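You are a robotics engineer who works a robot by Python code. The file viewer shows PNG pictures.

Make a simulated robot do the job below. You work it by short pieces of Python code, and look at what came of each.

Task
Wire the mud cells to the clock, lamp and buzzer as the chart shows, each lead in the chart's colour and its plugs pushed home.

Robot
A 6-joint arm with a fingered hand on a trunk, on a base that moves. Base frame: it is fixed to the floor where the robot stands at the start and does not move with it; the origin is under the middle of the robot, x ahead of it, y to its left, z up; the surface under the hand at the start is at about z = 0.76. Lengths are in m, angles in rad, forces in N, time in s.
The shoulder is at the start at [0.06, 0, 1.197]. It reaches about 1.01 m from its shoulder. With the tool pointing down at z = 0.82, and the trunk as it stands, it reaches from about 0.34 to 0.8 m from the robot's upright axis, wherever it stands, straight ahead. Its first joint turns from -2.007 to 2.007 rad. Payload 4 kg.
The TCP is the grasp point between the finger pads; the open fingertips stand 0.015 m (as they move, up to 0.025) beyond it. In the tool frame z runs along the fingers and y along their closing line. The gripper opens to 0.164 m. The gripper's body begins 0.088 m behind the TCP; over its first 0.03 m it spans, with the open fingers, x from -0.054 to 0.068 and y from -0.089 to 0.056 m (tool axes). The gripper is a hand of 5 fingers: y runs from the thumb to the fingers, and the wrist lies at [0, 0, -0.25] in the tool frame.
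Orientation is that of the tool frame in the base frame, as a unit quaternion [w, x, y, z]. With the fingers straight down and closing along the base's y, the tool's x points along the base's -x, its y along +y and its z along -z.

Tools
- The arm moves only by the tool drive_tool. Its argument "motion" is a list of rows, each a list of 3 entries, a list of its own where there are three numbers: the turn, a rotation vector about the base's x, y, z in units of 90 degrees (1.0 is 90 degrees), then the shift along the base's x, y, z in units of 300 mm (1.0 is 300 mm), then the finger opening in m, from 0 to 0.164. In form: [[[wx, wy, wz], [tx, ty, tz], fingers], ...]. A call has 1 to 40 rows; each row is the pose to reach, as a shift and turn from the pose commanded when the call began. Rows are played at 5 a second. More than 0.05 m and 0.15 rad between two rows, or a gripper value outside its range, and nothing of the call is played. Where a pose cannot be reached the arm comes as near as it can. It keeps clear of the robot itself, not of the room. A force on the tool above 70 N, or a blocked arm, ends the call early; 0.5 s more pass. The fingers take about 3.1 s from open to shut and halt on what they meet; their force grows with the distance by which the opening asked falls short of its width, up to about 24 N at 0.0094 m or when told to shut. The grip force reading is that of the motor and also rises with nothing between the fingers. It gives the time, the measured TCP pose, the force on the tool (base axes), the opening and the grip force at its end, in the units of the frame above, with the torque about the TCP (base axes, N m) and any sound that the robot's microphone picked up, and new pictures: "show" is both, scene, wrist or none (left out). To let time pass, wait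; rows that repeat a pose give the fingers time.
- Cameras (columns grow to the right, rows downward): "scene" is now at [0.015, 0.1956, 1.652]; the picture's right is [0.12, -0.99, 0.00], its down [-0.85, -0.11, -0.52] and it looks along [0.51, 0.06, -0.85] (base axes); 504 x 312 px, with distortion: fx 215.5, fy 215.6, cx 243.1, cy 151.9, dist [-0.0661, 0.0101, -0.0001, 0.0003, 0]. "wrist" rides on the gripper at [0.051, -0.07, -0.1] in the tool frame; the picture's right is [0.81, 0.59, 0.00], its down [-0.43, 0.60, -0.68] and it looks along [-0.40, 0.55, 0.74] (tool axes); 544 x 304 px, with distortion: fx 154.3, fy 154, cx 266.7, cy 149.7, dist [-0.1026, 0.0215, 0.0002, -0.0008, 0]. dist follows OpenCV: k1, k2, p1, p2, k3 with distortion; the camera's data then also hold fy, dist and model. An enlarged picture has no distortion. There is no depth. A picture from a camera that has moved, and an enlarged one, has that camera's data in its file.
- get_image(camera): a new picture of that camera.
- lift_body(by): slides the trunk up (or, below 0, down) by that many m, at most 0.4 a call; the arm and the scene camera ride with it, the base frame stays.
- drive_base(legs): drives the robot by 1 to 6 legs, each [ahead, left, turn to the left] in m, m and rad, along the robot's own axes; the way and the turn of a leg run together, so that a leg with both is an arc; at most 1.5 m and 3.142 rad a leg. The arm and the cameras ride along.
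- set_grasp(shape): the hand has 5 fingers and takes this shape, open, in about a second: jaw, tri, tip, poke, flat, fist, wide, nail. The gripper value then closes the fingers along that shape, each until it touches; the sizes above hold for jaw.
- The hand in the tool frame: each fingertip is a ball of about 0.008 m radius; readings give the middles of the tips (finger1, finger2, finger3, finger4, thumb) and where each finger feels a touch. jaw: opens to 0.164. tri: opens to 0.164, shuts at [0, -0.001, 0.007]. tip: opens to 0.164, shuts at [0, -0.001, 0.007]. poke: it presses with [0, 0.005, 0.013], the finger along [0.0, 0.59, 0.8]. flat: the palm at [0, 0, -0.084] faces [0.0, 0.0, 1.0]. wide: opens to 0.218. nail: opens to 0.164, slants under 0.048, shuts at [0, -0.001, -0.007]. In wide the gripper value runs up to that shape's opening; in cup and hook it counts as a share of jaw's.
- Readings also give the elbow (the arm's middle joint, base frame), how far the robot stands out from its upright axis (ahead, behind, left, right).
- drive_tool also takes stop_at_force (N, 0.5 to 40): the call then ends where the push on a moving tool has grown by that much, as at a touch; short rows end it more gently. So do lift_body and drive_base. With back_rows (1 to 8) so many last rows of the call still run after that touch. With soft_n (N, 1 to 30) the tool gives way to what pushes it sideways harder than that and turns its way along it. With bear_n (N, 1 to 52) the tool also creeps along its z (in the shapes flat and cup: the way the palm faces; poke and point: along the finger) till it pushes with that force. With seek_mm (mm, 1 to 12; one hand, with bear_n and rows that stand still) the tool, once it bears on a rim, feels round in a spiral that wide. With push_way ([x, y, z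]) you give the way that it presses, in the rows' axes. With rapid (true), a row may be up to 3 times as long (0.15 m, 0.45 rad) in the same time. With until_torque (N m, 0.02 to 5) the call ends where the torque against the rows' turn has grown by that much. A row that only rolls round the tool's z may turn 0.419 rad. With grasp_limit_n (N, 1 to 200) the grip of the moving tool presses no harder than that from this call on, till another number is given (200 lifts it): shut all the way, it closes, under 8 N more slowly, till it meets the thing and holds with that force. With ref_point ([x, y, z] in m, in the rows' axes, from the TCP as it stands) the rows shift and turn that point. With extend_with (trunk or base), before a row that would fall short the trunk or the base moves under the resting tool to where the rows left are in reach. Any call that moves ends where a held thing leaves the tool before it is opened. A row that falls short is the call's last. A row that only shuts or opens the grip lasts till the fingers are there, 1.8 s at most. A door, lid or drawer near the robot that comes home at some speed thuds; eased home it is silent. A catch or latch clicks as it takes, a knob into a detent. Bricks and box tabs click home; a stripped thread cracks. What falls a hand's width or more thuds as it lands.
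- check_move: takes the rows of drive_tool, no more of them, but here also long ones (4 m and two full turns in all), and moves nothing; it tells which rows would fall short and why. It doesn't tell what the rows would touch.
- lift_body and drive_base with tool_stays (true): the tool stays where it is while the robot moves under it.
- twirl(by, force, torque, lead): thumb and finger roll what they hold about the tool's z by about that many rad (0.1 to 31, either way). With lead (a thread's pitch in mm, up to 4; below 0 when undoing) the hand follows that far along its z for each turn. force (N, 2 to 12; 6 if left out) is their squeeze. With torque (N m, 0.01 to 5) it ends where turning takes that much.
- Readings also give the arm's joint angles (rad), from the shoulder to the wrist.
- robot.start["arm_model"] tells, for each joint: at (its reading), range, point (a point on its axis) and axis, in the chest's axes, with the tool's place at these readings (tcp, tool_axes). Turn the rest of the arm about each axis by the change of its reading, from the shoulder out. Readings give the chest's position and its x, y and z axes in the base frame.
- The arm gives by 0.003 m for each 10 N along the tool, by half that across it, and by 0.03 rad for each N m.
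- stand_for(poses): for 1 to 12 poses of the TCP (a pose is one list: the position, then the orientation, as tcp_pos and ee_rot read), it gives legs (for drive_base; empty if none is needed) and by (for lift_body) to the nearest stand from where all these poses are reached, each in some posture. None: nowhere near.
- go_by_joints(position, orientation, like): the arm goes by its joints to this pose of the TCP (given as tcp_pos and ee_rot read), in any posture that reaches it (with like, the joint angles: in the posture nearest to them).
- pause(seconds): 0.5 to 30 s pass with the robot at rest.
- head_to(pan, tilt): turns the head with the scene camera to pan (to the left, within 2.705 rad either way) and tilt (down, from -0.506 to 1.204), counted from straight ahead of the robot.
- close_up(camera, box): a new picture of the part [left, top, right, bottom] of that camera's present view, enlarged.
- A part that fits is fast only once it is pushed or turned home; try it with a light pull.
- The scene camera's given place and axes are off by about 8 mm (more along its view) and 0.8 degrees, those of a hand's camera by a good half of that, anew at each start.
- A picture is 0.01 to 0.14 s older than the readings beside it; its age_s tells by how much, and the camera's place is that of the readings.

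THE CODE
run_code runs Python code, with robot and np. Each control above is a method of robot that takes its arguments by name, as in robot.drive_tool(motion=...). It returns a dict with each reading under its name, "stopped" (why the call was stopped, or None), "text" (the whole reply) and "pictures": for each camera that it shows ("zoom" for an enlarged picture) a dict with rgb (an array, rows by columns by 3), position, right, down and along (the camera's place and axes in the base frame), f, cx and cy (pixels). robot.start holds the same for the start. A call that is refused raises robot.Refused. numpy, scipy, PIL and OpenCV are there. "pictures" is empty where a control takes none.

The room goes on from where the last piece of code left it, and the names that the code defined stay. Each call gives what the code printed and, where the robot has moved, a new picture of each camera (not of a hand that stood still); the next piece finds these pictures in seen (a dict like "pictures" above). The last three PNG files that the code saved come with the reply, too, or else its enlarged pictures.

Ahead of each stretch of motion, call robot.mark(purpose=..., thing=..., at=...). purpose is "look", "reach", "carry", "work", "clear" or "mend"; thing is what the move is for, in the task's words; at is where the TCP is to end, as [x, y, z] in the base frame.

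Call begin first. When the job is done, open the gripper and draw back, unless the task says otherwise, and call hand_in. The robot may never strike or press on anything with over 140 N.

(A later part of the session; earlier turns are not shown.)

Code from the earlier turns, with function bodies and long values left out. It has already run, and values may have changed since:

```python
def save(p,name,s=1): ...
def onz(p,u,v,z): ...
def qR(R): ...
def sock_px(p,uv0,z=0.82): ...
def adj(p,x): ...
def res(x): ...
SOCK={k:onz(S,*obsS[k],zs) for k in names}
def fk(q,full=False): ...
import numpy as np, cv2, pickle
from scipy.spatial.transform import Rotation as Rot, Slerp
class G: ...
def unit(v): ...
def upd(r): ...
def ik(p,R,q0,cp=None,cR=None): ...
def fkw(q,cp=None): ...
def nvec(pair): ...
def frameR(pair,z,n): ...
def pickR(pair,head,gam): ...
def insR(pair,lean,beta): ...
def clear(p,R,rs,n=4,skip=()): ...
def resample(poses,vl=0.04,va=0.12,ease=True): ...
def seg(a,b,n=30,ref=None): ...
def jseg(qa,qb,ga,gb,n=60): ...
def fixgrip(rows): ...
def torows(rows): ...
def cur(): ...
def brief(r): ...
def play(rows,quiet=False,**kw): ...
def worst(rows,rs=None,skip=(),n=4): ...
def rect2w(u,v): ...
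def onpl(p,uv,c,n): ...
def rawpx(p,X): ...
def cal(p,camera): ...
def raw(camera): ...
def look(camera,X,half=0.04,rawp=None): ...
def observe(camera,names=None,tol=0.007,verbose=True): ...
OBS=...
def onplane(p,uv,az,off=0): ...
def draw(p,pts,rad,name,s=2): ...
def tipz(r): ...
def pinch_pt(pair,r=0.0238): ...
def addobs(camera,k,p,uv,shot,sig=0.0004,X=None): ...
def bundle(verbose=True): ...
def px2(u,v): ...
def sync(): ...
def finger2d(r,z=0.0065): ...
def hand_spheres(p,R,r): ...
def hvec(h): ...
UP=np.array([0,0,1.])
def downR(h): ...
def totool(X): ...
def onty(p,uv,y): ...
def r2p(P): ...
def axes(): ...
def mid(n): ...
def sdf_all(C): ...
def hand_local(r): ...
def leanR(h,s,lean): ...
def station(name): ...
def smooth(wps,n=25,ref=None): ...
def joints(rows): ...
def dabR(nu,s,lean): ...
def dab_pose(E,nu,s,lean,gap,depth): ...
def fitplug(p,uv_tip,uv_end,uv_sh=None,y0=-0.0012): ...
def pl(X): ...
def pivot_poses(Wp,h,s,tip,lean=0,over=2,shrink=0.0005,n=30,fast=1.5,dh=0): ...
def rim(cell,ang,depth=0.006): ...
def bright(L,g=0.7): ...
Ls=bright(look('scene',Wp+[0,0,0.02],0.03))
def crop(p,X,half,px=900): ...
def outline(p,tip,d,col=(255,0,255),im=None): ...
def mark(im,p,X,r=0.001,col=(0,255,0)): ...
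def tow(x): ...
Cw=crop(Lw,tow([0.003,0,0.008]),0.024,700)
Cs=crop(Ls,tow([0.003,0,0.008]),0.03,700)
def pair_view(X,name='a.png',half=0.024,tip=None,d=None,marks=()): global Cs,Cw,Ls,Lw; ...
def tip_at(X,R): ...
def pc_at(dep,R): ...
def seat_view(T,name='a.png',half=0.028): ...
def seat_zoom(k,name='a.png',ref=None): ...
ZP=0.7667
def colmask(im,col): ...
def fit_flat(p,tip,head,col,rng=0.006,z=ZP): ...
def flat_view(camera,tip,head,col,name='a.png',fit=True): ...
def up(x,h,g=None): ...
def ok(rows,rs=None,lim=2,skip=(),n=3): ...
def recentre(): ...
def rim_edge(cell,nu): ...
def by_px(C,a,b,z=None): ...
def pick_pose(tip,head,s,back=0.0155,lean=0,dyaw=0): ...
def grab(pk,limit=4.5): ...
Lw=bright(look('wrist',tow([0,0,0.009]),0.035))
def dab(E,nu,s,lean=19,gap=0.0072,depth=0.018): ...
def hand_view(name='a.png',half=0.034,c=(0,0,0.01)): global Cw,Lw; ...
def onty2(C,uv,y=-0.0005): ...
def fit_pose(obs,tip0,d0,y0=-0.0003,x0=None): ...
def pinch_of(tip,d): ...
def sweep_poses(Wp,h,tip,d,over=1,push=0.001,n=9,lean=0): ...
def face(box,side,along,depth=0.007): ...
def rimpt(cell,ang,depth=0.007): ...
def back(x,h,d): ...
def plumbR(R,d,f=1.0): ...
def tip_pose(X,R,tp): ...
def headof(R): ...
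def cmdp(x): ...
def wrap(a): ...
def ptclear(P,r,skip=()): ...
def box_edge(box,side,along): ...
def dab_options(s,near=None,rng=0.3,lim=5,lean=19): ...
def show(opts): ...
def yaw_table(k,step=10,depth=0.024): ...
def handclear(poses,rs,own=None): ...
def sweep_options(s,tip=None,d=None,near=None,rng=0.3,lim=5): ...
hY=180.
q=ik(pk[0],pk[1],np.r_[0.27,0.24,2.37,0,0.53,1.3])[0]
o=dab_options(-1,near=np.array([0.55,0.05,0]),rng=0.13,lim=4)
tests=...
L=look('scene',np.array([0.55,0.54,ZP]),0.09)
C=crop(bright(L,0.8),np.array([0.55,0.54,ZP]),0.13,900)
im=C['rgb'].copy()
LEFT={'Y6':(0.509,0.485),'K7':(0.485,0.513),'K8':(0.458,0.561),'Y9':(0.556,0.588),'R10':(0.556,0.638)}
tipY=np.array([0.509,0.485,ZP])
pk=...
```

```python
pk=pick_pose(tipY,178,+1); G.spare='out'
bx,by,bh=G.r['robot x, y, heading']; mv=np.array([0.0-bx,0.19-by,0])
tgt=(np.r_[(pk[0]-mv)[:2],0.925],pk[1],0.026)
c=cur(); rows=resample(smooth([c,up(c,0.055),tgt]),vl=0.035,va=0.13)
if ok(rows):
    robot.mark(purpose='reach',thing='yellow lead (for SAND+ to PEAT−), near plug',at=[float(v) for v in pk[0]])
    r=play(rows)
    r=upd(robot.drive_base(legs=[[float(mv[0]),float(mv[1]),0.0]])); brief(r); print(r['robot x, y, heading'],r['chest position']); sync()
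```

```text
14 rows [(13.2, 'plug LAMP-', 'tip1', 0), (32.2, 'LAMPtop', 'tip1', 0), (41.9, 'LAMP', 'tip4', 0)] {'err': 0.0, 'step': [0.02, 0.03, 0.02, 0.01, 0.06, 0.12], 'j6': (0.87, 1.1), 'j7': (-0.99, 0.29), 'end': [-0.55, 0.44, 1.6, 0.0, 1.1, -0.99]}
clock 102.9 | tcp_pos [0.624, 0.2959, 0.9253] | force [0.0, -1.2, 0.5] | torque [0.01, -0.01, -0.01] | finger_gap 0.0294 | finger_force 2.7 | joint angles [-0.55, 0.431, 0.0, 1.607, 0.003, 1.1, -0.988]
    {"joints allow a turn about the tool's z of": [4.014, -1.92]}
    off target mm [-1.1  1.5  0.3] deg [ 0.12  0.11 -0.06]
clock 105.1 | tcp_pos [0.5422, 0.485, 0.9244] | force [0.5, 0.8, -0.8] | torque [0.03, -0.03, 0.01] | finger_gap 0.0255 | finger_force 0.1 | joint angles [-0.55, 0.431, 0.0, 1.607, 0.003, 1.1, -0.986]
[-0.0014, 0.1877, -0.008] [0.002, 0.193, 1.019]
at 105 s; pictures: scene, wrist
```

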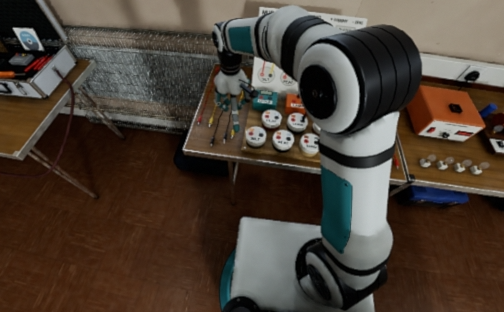

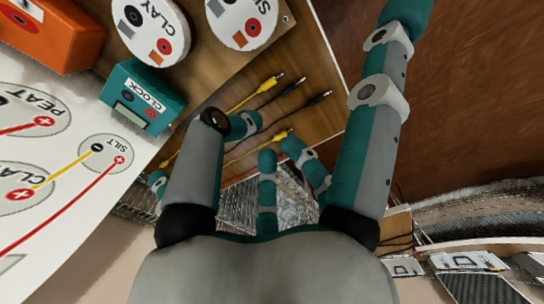

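```python
n0=len(OBS)
g1=observe('scene',tol=0.015); g2=observe('wrist',tol=0.015)
del OBS[n0:]
tipY,hY=flat_view('wrist',tipY,178,'yellow','a.png'); Cw_=G.C
t2,h2=flat_view('scene',tipY,178,'yellow','b.png')
```

```text
scene {'SAND+': [-1.0, 1.1], 'LOAM+': [-1.0, 1.0], 'LAMP+': [-1.1, 0.8], 'CLAY+': [-0.8, 0.7], 'CLAY-': [-0.8, 0.7], 'CLOCK+': [-0.9, 0.5], 'CLOCK-': [-0.9, 0.6], 'PEAT+': [-0.7, 0.9], 'PEAT-': [-0.8, 0.9], 'SILT+': [-0.8, 0.8], 'SILT-': [-0.8, 0.8]}
wrist {'LAMP+': [0.2, 2.3], 'CLAY+': [0.6, 2.4], 'CLAY-': [0.6, 2.5], 'CLOCK+': [0.3, 2.0], 'CLOCK-': [0.2, 2.1], 'SILT+': [1.0, 2.5]}
wrist tip [0.5104 0.4884 0.7667] head 177.5
scene tip [0.5128 0.4882 0.7667] head 173.9
at 105 s; pictures: a.png, b.png
```

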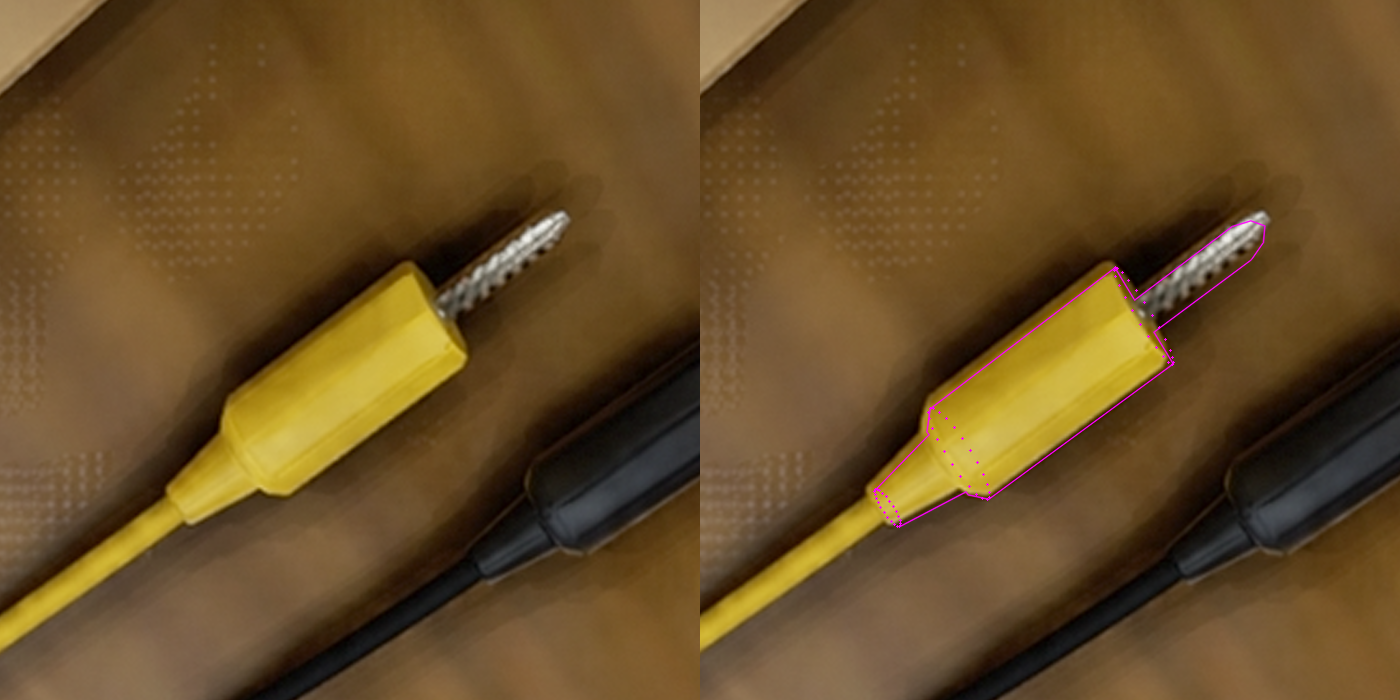

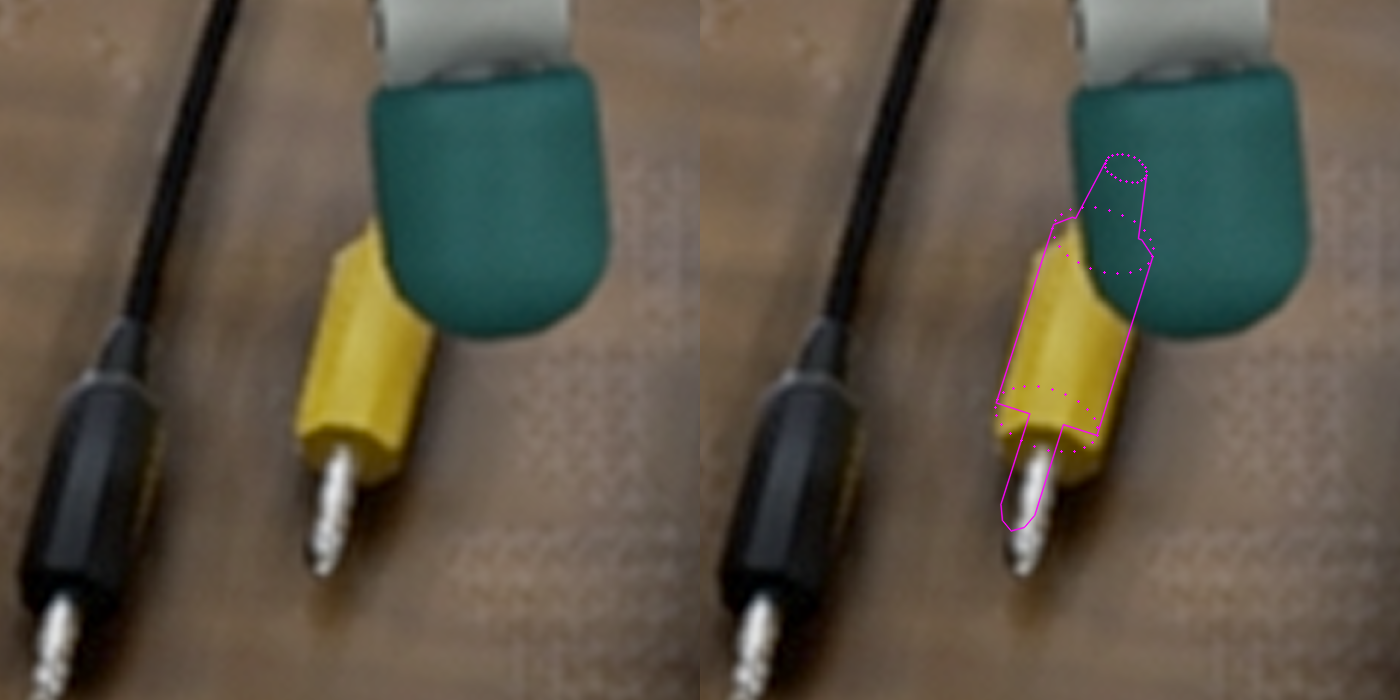

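```python
tipY,hY=by_px(Cw_,(568,213),(178,509))
L=look('wrist',np.array([0.525,0.50,ZP]),0.05); C=crop(bright(L,0.75),np.array([0.525,0.50,ZP]),0.05,900); save(C,'a.png')
print(onz(Cw_,478,570,ZP),onz(Cw_,548,508,ZP),onz(Cw_,240,700,0.7625),onz(Cw_,400,610,0.7625))
print(G.tips)
```

```text
tip [0.5094 0.4876 0.7667] head 177.8 len 0.055
[0.5406 0.5141 0.7667] [0.5296 0.5131 0.7667] [0.5756 0.5104 0.7625] [0.5522 0.5137 0.7625]
[[ 0.1092 -0.0356 -0.008 ]
 [ 0.0121  0.0172  0.0076]
 [-0.0122  0.0175  0.0057]
 [-0.1127 -0.0364 -0.0115]
 [-0.0003 -0.0203  0.0073]]
at 105 s; pictures: a.png
```

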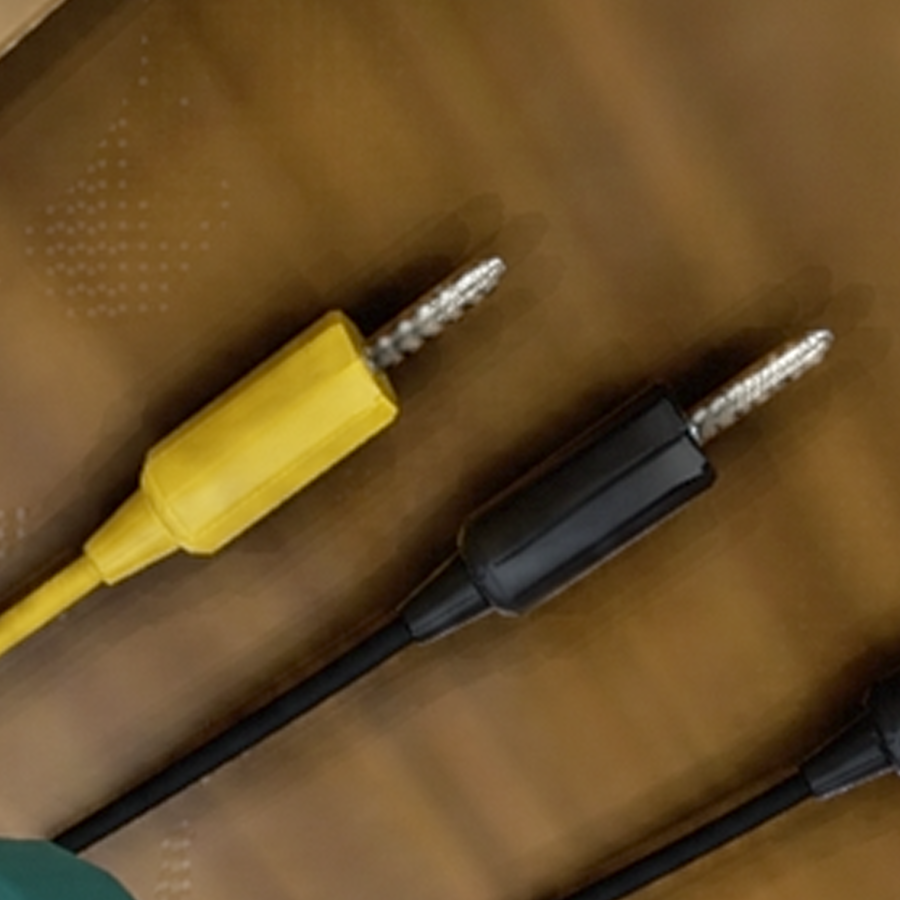

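```python
src='''
def pick2(tip,head,s,g=0.026,dy=0,back=0.0155,lean=0,dyaw=0):
    p,R,_=pick_pose(tip,head,s,back,lean,dyaw); return (p+R.apply([0,dy,0]),R,g)
def pick_view(tip,head,name='a.png',half=0.036,pk=None):
    """wrist and scene crops of a lying plug, its outline, and where the tips will land"""
    global Cw,Cs
    c=tip-hvec(head)*0.028; o=[]
    Cw=crop(bright(look('wrist',c,half*1.1),0.75),c,half,700); Cs=crop(bright(look('scene',c,half),0.75),c,half*1.15,700)
    for C in (Cw,Cs):
        im=outline(C,tip,hvec(head))
        if pk is not None:
            for t in G.tips[[1,2,4]]: mark(im,C,pk[0]+pk[1].apply(t),0.008)
        o.append(im)
    save(np.hstack(o),name)
'''
open('lib15.py','w').write(src); exec(src)
pk=pick2(tipY,hY,+1,g=0.022,dy=-0.002,back=0.0165)
G.spare='out'; rows=resample(seg(cur(),up(pk,0.018)),vl=0.035)
if ok(rows):
    r=play(rows); pick_view(tipY,hY,pk=pk); print(G.tips)
```

```text
6 rows [(14.8, 'SILT', 'fin4', 5), (17.8, 'table', 'tip1', 5), (21.4, 'CLOCK', 'spare3', 4)] {'err': 0.0, 'step': [0.0, 0.04, 0.02, 0.0, 0.06, 0.0], 'j6': (0.84, 1.08), 'j7': (-0.99, -0.99), 'end': [-0.55, 0.62, 1.68, 0.0, 0.84, -0.99]}
clock 106.7 | tcp_pos [0.5419, 0.4859, 0.7927] | force [0.8, 0.4, -0.3] | torque [-0.02, 0.01, 0.0] | finger_gap 0.0216 | finger_force 0.1 | joint angles [-0.552, 0.613, 0.0, 1.691, 0.005, 0.836, -0.986]
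    {"joints allow a turn about the tool's z of": [4.014, -1.92]}
    off target mm [ 0.1  0.3 -0.6] deg [ 0.12  0.11 -0.22]
[[ 0.1098 -0.0354 -0.008 ]
 [ 0.011   0.0151  0.0066]
 [-0.0105  0.0151  0.0062]
 [-0.1115 -0.036  -0.0109]
 [ 0.0004 -0.0179  0.006 ]]
at 107 s; pictures: scene, wrist, a.png
```

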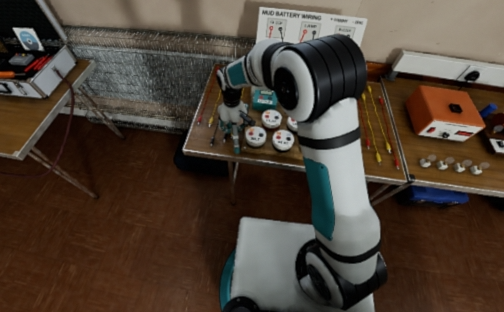

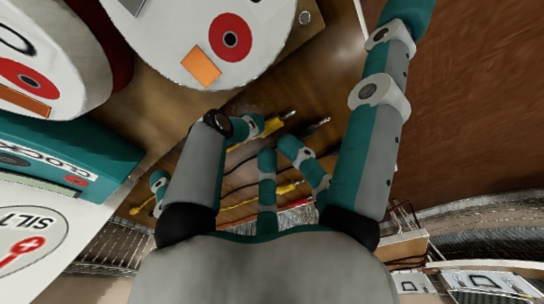

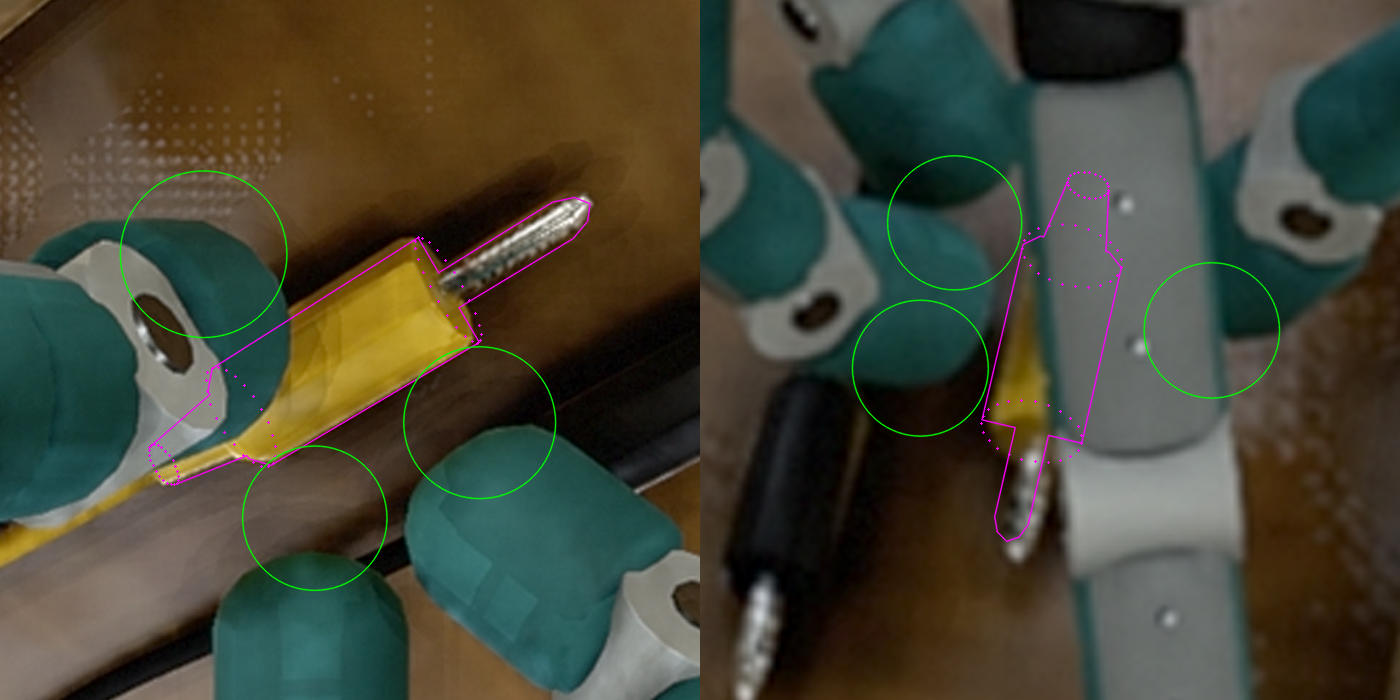

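```python
nu=176; E=rim_edge('SILT',nu); dh=dab_pose(E,nu,1,19,0.0078,-0.013)
G.spare='in'; a=(pk[0],pk[1],0.0); dh=(dh[0],dh[1],0.0)
path=resample(smooth([a,up(a,0.085),up(dh,0.018),dh]),vl=0.03,va=0.1)
print(worst(path[2:],rs=0.012),joints(path))
r=grab(pk); print(r.get('touch'))
tz=tow(G.tips[[1,2,4]])[:,2]
if 0.006<r['finger_gap']<0.012 and tz.max()<0.7715:
    robot.mark(purpose='carry',thing='yellow lead plug: to SILT rim to tilt it pin-down',at=[float(v) for v in dh[0]])
    r=play(path); print(r.get('touch'),G.tips[[1,2,4]].tolist())
tp_t=np.array([0.0325,-0.0008,0.0085]); d_t=np.array([1.,0,0])
pair_view(tow([0.005,0,0.01]),'a.png',half=0.036,tip=tow(tp_t),d=G.R.apply(d_t))
```

```text
[(7.1, 'SILT', 'tip2', 6), (36.4, 'CLOCK', 'spare3', 0), (39.8, 'table', 'spare0', 6), (47.7, 'board', 'tip1', 6)] {'err': 0.0, 'step': [0.01, 0.1, 0.15, 0.11, 0.1, 0.07], 'j6': (np.float64(0.46), np.float64(0.92)), 'j7': (np.float64(-0.99), np.float64(-0.83)), 'end': [-0.6, 0.13, 2.33, -0.46, 0.46, -0.83]}
clock 108.3 | stopped stopped in row 3: the force on the tool changed by as much as was asked; the commanded pose now lies on the row's line, as far along as the tool got | tcp_pos [0.5418, 0.4858, 0.7759] | force [0.1, -0.2, 0.2] | torque [0.01, -0.03, 0.02] | finger_gap 0.0225 | finger_force 0.1 | joint angles [-0.552, 0.641, 0.0, 1.695, 0.005, 0.803, -0.986]
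    {'touch': [None, None, [-0.0111, 0.0139, 0.0157], None, None], "joints allow a turn about the tool's z of": [4.014, -1.92], 'stopped in row 3': "the force on the tool changed by as much as was asked; the commanded pose now lies on the row's line, as far along as the tool got"}
    off target mm [0.  0.5 4.6] deg [ 0.23 -0.   -0.22]
   tips z [0.7693 0.7698 0.7704]
clock 110.0 | tcp_pos [0.5418, 0.4856, 0.7756] | force [0.7, -0.6, 0.9] | torque [-0.04, 0.01, 0.0] | finger_gap 0.0115 | finger_force 3.9 | joint angles [-0.552, 0.642, 0.0, 1.693, 0.003, 0.805, -0.986]
    {'mean force': [0.09, 0.39, 2.11], 'touch': [None, [0.0067, 0.0057, 0.0072], [-0.006, 0.0046, 0.008], None, [0.0004, -0.0094, 0.0085]], "joints allow a turn about the tool's z of": [4.014, -1.92]}
    off target mm [ 0.   0.3 -0.3] deg [ 0.12  0.11 -0.22]
   tips [[0.0073, 0.0094, 0.0057], [-0.0067, 0.0097, 0.0055], [-0.0003, -0.0133, 0.0057]] z [0.7699 0.7701 0.7699]
[None, [0.0067, 0.0057, 0.0072], [-0.006, 0.0046, 0.008], None, [0.0004, -0.0094, 0.0085]]
clock 112.3 | tcp_pos [0.4469, 0.3936, 0.8391] | force [-1.5, -0.2, 0.3] | torque [0.02, 0.03, 0.04] | finger_gap 0.011 | finger_force 4.2 | joint angles [-0.602, 0.124, 0.0, 2.332, -0.464, 0.466, -0.822]
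    {'touch': [None, [0.0061, 0.0045, 0.0066], [-0.0064, 0.0042, 0.0065], None, [0.0001, -0.008, 0.0078]], "joints allow a turn about the tool's z of": [3.84, -2.094]}
    off target mm [-1.9 -0.2  0.5] deg [-0.18  0.09 -0.05]
[None, [0.0061, 0.0045, 0.0066], [-0.0064, 0.0042, 0.0065], None, [0.0001, -0.008, 0.0078]] [[0.0068, 0.0101, 0.0073], [-0.0066, 0.0103, 0.007], [-0.0003, -0.0133, 0.0057]]
at 112 s; pictures: scene, wrist, a.png
```

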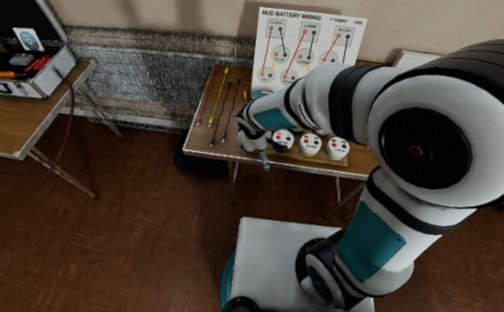

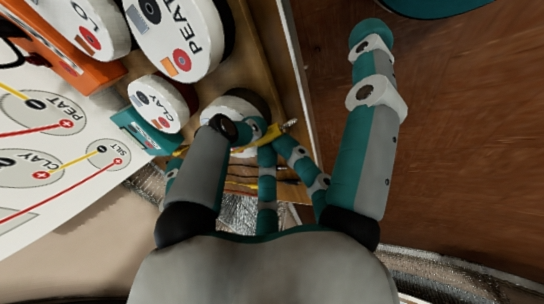

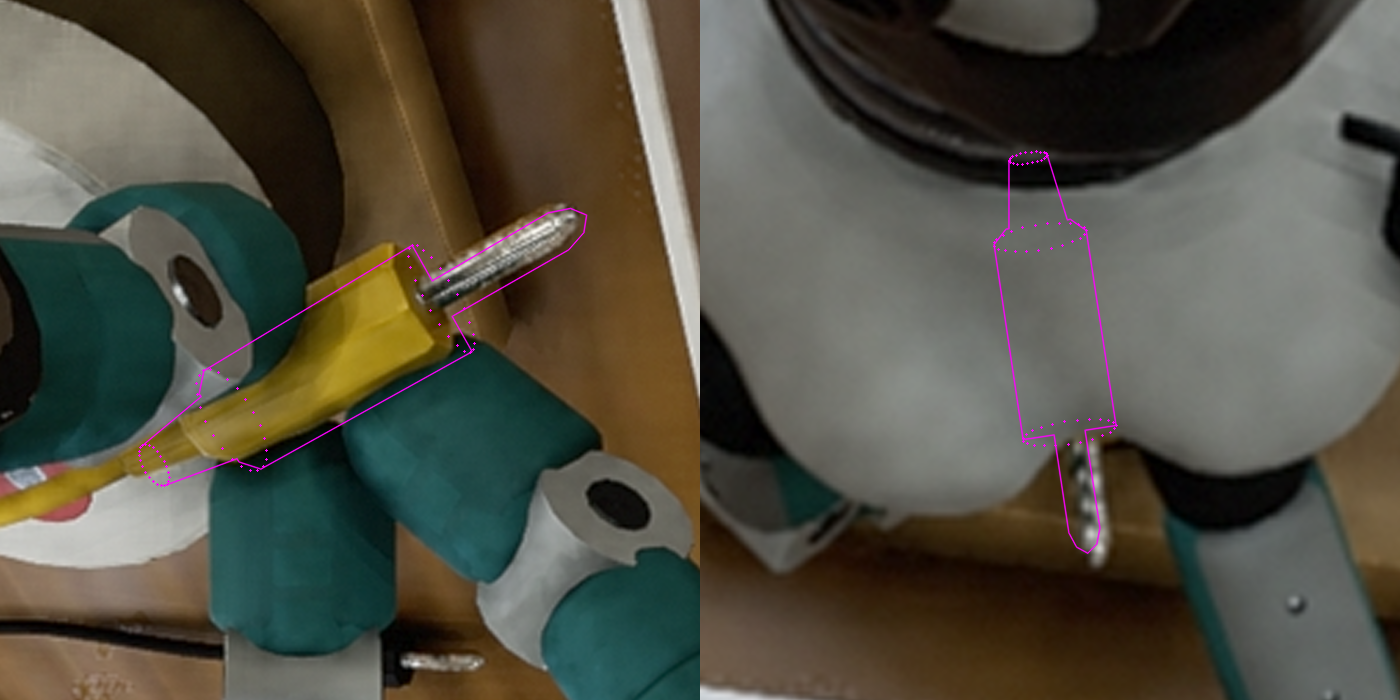

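```python
src='''
def local_off(X,verbose=True):
    """how far the board appears off, near X, as the wrist camera sees it now"""
    n0=len(OBS); got=observe('wrist',verbose=verbose); del OBS[n0:]
    if not got: return np.zeros(3)
    ks=list(got); w=np.array([1/(np.linalg.norm(SOCK[j]-X)+0.02)**2 for j in ks])
    return np.r_[(w@np.array([got[j] for j in ks]))/w.sum()/1000,0]
'''
open('lib16.py','w').write(src); exec(src)
off=local_off(E); print(off)
robot.mark(purpose='work',thing='tilt yellow plug pin-down on SILT rim',at=[float(v) for v in dab_pose(E,nu,1,19,0.0078,0.018)[0]])
r=dab(E+off,nu,1,gap=0.0075); print(r.get('touch'))
d_t=np.array([0.82,0,0.57]); tp_t=np.array([0,-0.001,0.007])+d_t*0.034
pair_view(tow([0.005,0,0.012]),'a.png',half=0.036,tip=tow(tp_t),d=G.R.apply(d_t))
```

```text
wrist {'PEAT+': [2.7, 1.5]}
[0.0027 0.0015 0.    ]
clock 114.2 | tcp_pos [0.4512, 0.3953, 0.8076] | force [-1.6, -0.5, 0.7] | torque [-0.01, -0.05, 0.01] | finger_gap 0.0097 | finger_force 4.1 | joint angles [-0.599, 0.211, 0.0, 2.325, -0.546, 0.396, -0.735]
    {'touch': [None, [0.0038, 0.0053, 0.0061], [-0.0058, 0.0045, 0.0069], None, [-0.0025, -0.0093, 0.0053]], "joints allow a turn about the tool's z of": [3.665, -2.269]}
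    off target mm [-2.5 -0.2  0. ] deg [-0.19  0.21 -0.06]
   tips [[0.0079, 0.0079, 0.0065], [-0.0065, 0.0073, 0.0063], [-0.0009, -0.01, 0.0053]]
[None, [0.0038, 0.0053, 0.0061], [-0.0058, 0.0045, 0.0069], None, [-0.0025, -0.0093, 0.0053]]
at 114 s; pictures: scene, wrist, a.png
```

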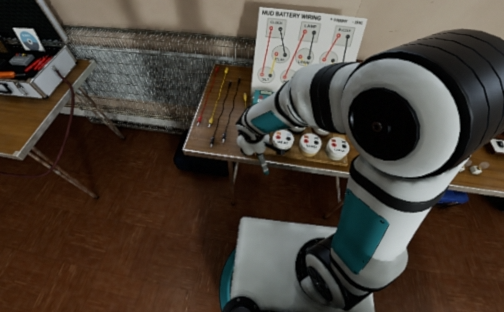

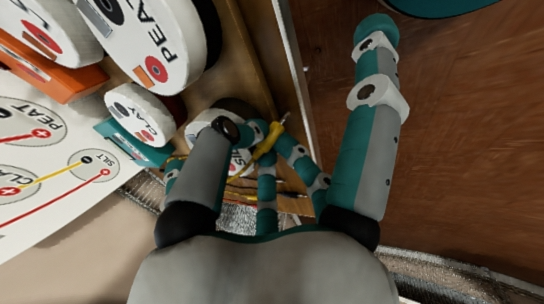

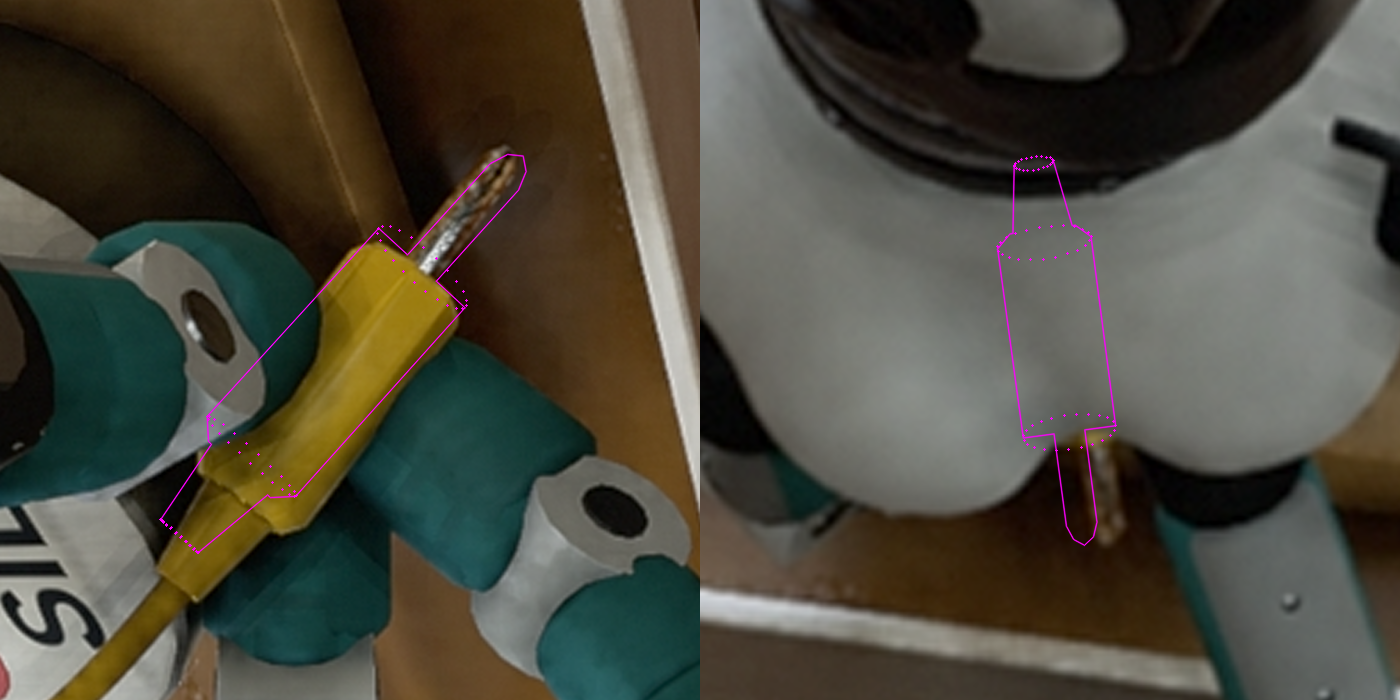

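```python
tp_t,d_t=fit_pose([(Cw,0.0,(505,147),0.0004),(Cw,0.053,(177,583),0.0005),(Cs,0.0,(410,545),0.001)],tp_t,d_t)
show(sweep_options(1,tp_t,d_t,near=np.array([0.53,0.43,0]),rng=0.04,lim=4))
Wp,h=rimpt('SILT',36); arc=sweep_poses(Wp,h,tp_t,d_t); pre=back(arc[0],h,0.006)
c=cur(); w1=(c[0]+hvec(nu)*0.004+UP*0.055,c[1],G.cg); w2=up(pre,0.035); w1=(w1[0]+[0,0,0.01],Slerp([0,1],Rot.concatenate([c[1],pre[1]]))(0.2),G.cg)
rows=resample(smooth([c,w1,w2,pre]),vl=0.025,va=0.09); G.spare='in'
print(ok(rows[1:],rs=0.012)); print([ptclear(p+R.apply(tp_t),0.002) for p,R,g in rows])
```

```text
tip [ 0.0278 -0.0054  0.0208] dir [ 0.835 -0.121  0.537] down 32.8 side -6.9 at pinch [ 0.001  -0.0016  0.0035] pinch to tip 0.0321 res 2.0

9 rows [(-0.8, 'SILT', 'spare0', 8), (26.1, 'CLOCK', 'spare3', 8), (28.6, 'PEAT', 'spare0', 8)] {'err': 0.0, 'step': [0.03, 0.09, 0.12, 0.15, 0.09, 0.19], 'j6': (0.47, 0.95), 'j7': (-1.61, -0.92), 'end': [-0.45, 0.54, 1.7, 0.0, 0.9, -1.61]}
False
[(19.6, 'board'), (26.7, 'SILT'), (28.6, 'SILT'), (24.1, 'SILT'), (23.7, 'SILT'), (24.1, 'SILT'), (23.8, 'SILT'), (17.6, 'SILT'), (3.0, 'SILT'), (2.8, 'SILT')]
at 114 s; pictures: none, as the robot has not moved
```

```python
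print(G.tips)
for dep,lean in ((0.005,0),(0.005,-2),(0.0045,-2)):
    Wp,h=rimpt('SILT',36,depth=dep); arc=sweep_poses(Wp,h,tp_t,d_t,lean=lean); pre=back(arc[0],h,0.006)
    print(dep,lean,worst([pre]+arc,rs=0.012),[ (x[0]+x[1].apply(G.tips[0])).round(4) for x in (pre,arc[0],arc[1])], mid('SILT'))
```

```text
[[ 0.0984 -0.0326 -0.0006]
 [ 0.0079  0.0079  0.0065]
 [-0.0065  0.0073  0.0063]
 [-0.0966 -0.0311  0.0004]
 [-0.0009 -0.01    0.0053]]
0.005 0 [(1.2, 'SILT', 'spare0', 0), (25.3, 'CLOCK', 'spare3', 1), (26.8, 'PEAT', 'spare0', 1), (35.0, 'CLAY', 'fin4', 1)] [array([0.4877, 0.3593, 0.8363]), array([0.4828, 0.3558, 0.8363]), array([0.4809, 0.3544, 0.8393])] [0.5016 0.3902 0.821 ]
0.005 -2 [(3.5, 'SILT', 'spare0', 0), (24.1, 'CLOCK', 'spare3', 1), (27.8, 'PEAT', 'spare0', 9), (34.8, 'CLAY', 'fin4', 1)] [array([0.4883, 0.3598, 0.839 ]), array([0.4834, 0.3562, 0.839 ]), array([0.4815, 0.3548, 0.8415])] [0.5016 0.3902 0.821 ]
0.0045 -2 [(4.0, 'SILT', 'spare0', 0), (24.2, 'CLOCK', 'spare3', 1), (28.1, 'PEAT', 'spare0', 9), (35.1, 'CLAY', 'fin4', 1)] [array([0.4883, 0.3598, 0.8395]), array([0.4834, 0.3562, 0.8395]), array([0.4815, 0.3548, 0.842 ])] [0.5016 0.3902 0.821 ]
at 114 s; pictures: none, as the robot has not moved
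```

```python
Wp,h=rimpt('SILT',36,depth=0.006); arc=sweep_poses(Wp,h,tp_t,d_t); pre=back(arc[0],h,0.006)
w2=up(pre,0.03)
rows=resample(smooth([c,w1,w2,pre]),vl=0.025,va=0.09)
robot.mark(purpose='carry',thing='yellow plug: to SILT rear rim to stand it upright',at=[float(v) for v in pre[0]])
r=play(rows); print(r.get('touch'),G.tips[[1,2,4]].tolist())
off=local_off(Wp)
pair_view(tow([0.008,0,0.012]),'a.png',half=0.036,tip=tow(tp_t),d=G.R.apply(d_t),marks=[Wp+off])
```

```text
clock 116.7 | tcp_pos [0.5587, 0.4352, 0.8349] | force [0.4, -0.2, 0.1] | torque [0.03, 0.0, 0.02] | finger_gap 0.0096 | finger_force 3.2 | joint angles [-0.459, 0.52, 0.0, 1.717, -0.002, 0.895, -1.6]
    {'touch': [None, None, None, None, [0.001, -0.0084, 0.0054]], "joints allow a turn about the tool's z of": [4.538, -1.396]}
    off target mm [-0.9  1.2  0.2] deg [ 0.08 -0.33 -0.01]
[None, None, None, None, [0.001, -0.0084, 0.0054]] [[0.008, 0.009, 0.0062], [-0.0071, 0.008, 0.0059], [0.0006, -0.0123, 0.0052]]
wrist {'CLAY+': [0.6, 2.8], 'CLOCK+': [0.0, 2.7], 'CLOCK-': [0.1, 2.9], 'SILT+': [0.9, 2.5], 'SILT-': [1.0, 2.6]}
at 117 s; pictures: scene, wrist, a.png
```

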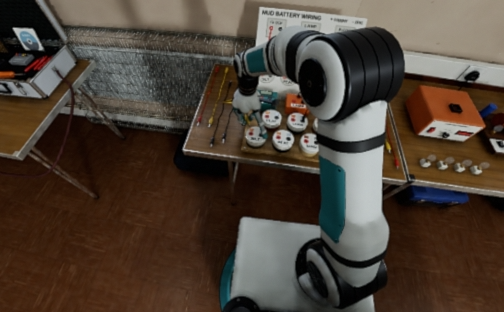

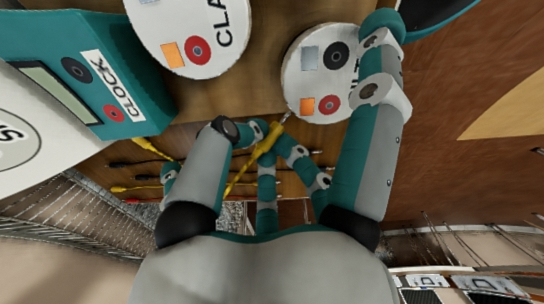

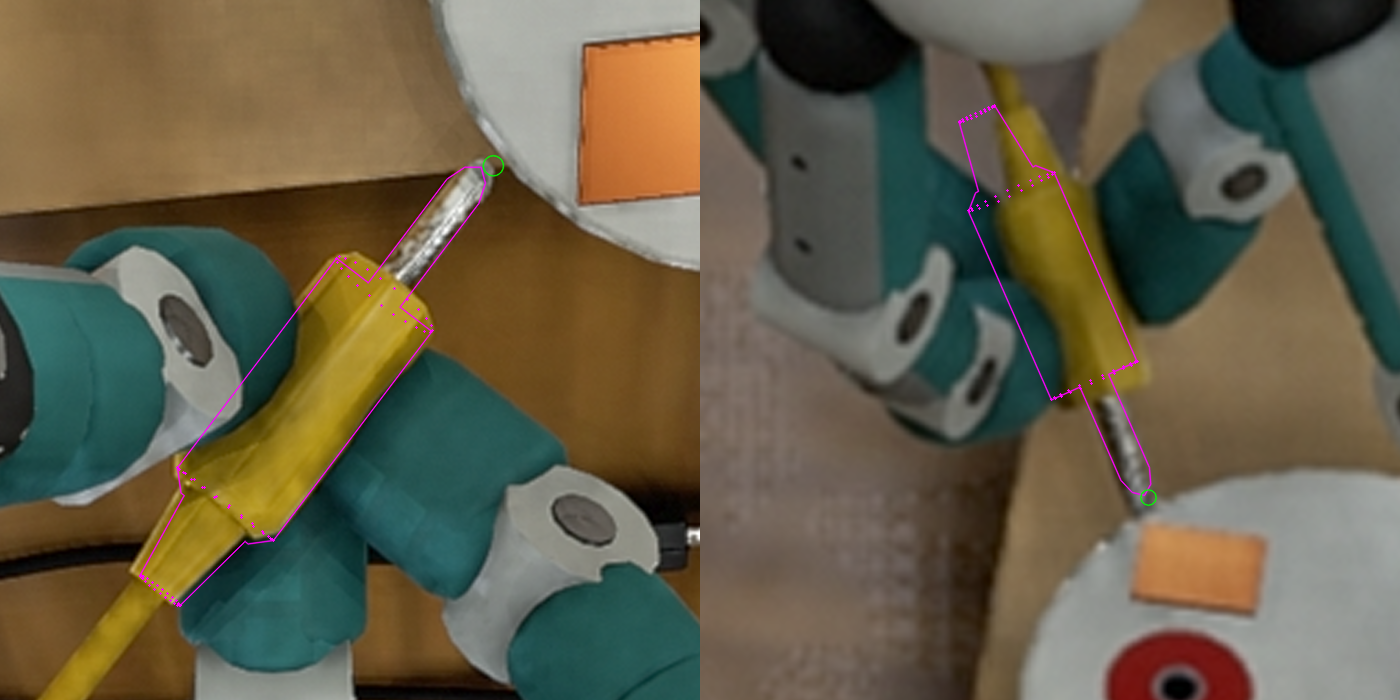

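```python
src='''
def local_off(X,camera='wrist',verbose=False):
    n0=len(OBS); got=observe(camera,verbose=verbose); del OBS[n0:]
    if not got: return None
    ks=list(got); w=np.array([1/(np.linalg.norm(SOCK[j]-X)+0.02)**2 for j in ks])
    return np.r_[(w@np.array([got[j] for j in ks]))/w.sum()/1000,0]
if not hasattr(G,'ow'): G.ow=np.zeros(3); G.os=np.zeros(3)
def relock(X):
    """G.ow: where the board appears in the hand's readings, G.os: in the scene camera"""
    a=local_off(X,'wrist'); b=local_off(X,'scene')
    if a is not None: G.ow=a
    if b is not None: G.os=b
    print('ow',None if a is None else (a*1000).round(1),'os',None if b is None else (b*1000).round(1)); return G.ow
def pair_view(X,name='a.png',half=0.024,tip=None,d=None,marks=(),px=700):
    global Lw,Ls,Cw,Cs
    Lw=bright(look('wrist',X,half*1.15),0.8); Ls=bright(look('scene',X,half),0.8); Ls['position']=Ls['position']+G.ow-G.os
    Cw=crop(Lw,X,half,px); Cs=crop(Ls,X,half*1.25,px); o=[]
    for C in (Cw,Cs):
        im=C['rgb'].copy() if tip is None else outline(C,tip,d)
        for M in marks: mark(im,C,M)
        o.append(im)
    save(np.hstack(o),name)
'''
open('lib16.py','w').write(src); exec(src)
off=relock(Wp); Cs['position']=Cs['position']+G.ow-G.os
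tp_t,d_t=fit_pose([(Cw,0.0,(484,158),0.0004),(Cw,0.053,(155,587),0.0005),(Cs,0.0,(443,520),0.0008),(Cs,0.053,(305,115),0.0008)],tp_t,d_t)
print(tow(tp_t)-Wp-off)
pair_view(tow([0.008,0,0.012]),'a.png',half=0.036,tip=tow(tp_t),d=G.R.apply(d_t),marks=[Wp+off])
```

```text
ow [0.8 2.6 0. ] os [-1.   0.7  0. ]
tip [ 0.0277 -0.0047  0.0223] dir [ 0.805 -0.075  0.589] down 36.2 side -4.3 at pinch [ 0.0015 -0.0022  0.0032] pinch to tip 0.0325 res 1.7
[ 0.0009  0.0013 -0.0026]
at 117 s; pictures: a.png
```

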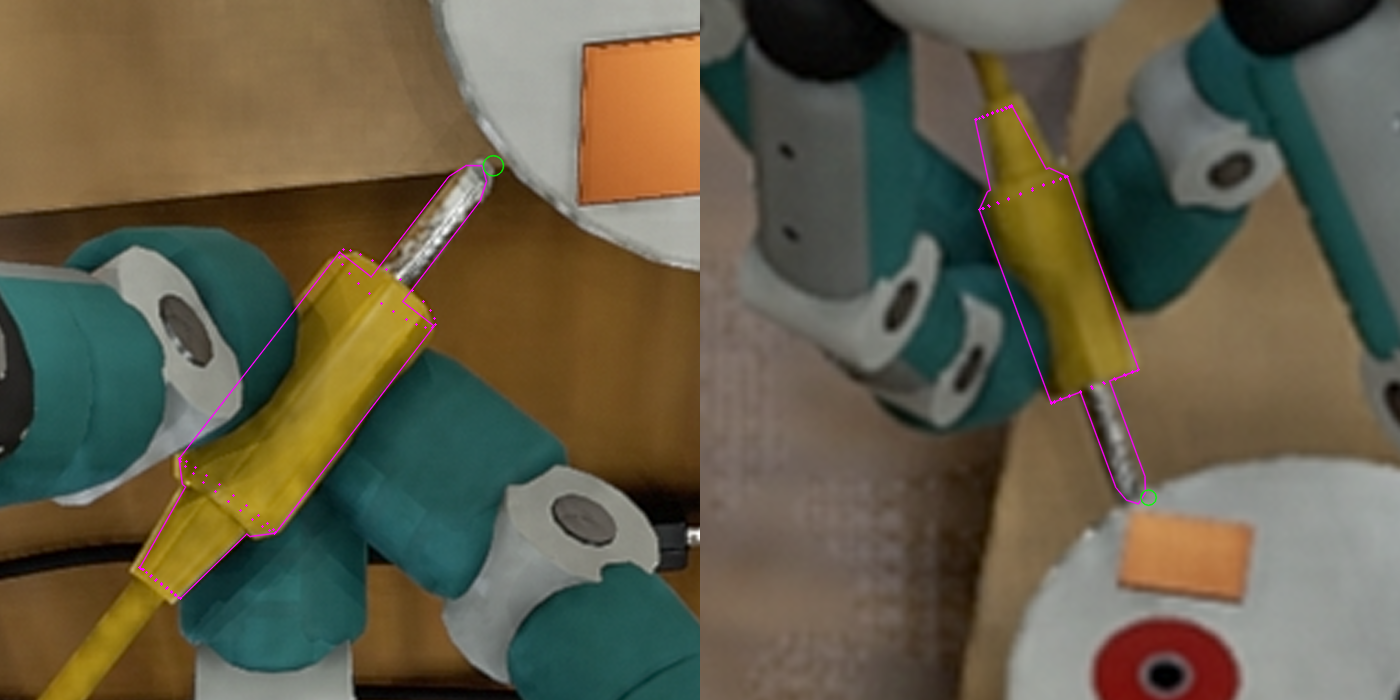

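```python
src='''
def cmd(rows,rot=False):
    """rows corrected by the present difference between what is commanded and what is measured"""
    e=G.p-G.cpos; eR=(G.R*G.cRt.inv()).inv()
    return [(p-e,eR*R if rot else R,g) for p,R,g in rows]
def sweep(Wp,h,tp,d,**kw):
    arc=sweep_poses(Wp,h,tp,d,**kw); rows=cmd(arc)
    robot.mark(purpose='work',thing='stand the plug upright in the fingers against a rim',at=[float(v) for v in arc[-1][0]])
    r=play(rows,stop_at_force=7); print(r.get('touch'),G.tips[[1,2,4]].tolist()); return r
'''
open('lib17.py','w').write(src); exec(src)
r=sweep(Wp+off,h,tp_t,d_t)
d_t=np.array([0,-0.07,1.]); tp_t=np.array([-0.002,-0.004,0.040])
pair_view(tow([0,0,0.018]),'a.png',half=0.032,tip=tow(tp_t),d=G.R.apply(unit(d_t)))
```

```text
clock 119.0 | tcp_pos [0.5332, 0.418, 0.8493] | force [0.7, -0.1, 0.2] | torque [0.03, 0.0, 0.02] | finger_gap 0.0065 | finger_force 2.9 | joint angles [-0.45, 0.431, 0.0, 1.819, -0.002, 0.885, -1.656]
    {'touch': [None, None, None, None, [0.0014, -0.0064, 0.0063]], "joints allow a turn about the tool's z of": [4.538, -1.222]}
    off target mm [-2.2  0.5  1.2] deg [-0.05 -0.25 -0.16]
[None, None, None, None, [0.0014, -0.0064, 0.0063]] [[0.0076, 0.0073, 0.0056], [-0.0065, 0.0059, 0.0057], [-0.0005, -0.01, 0.0056]]
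at 119 s; pictures: scene, wrist, a.png
```

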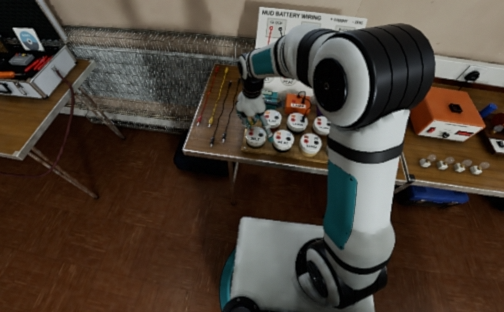

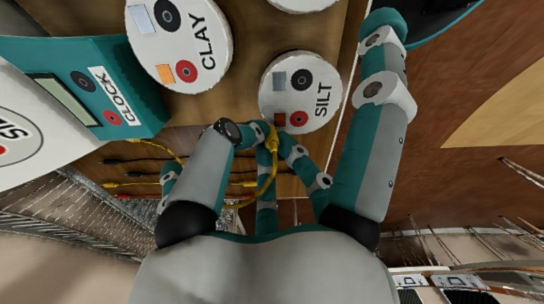

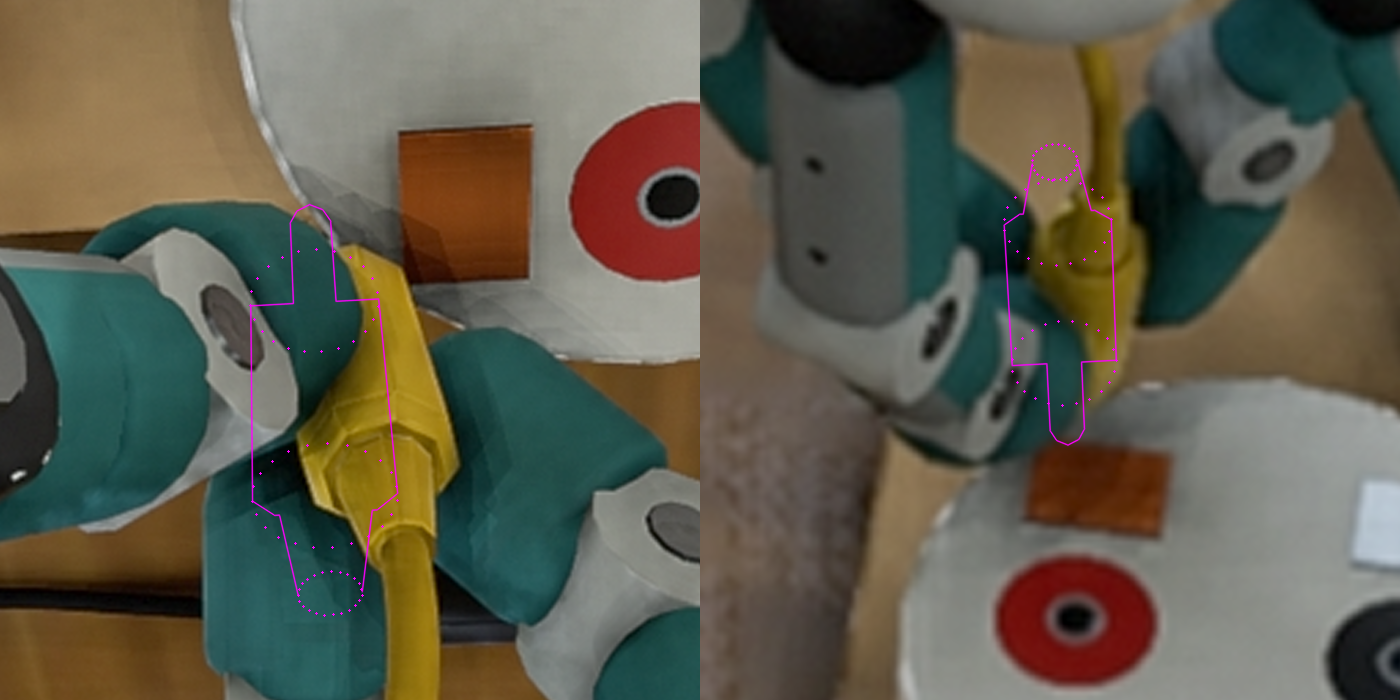

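```python
tp_t,d_t=fit_pose([(Cw,0.053,(403,545),0.0004),(Cs,0.053,(406,208),0.0006),(Cw,0.0422,(378,455),0.0006),(Cs,0.0422,(389,250),0.0008),(Cw,0.016,(350,290),0.001)],tp_t,unit(d_t),y0=-0.0015)
print(tow(tp_t),np.linalg.norm((tow(tp_t)-mid('SILT')-G.ow)[:2]))
pair_view(tow([0,0,0.018]),'a.png',half=0.026,tip=tow(tp_t),d=G.R.apply(unit(d_t)))
```

```text
tip [-0.0007 -0.0026  0.0387] dir [-0.129 -0.006  0.992] down 82.6 side -0.3 at pinch [ 0.0036 -0.0024  0.006 ] pinch to tip 0.033 res 0.8
[0.5352 0.4161 0.8106] 0.0402223133437757
at 120 s; pictures: a.png
```

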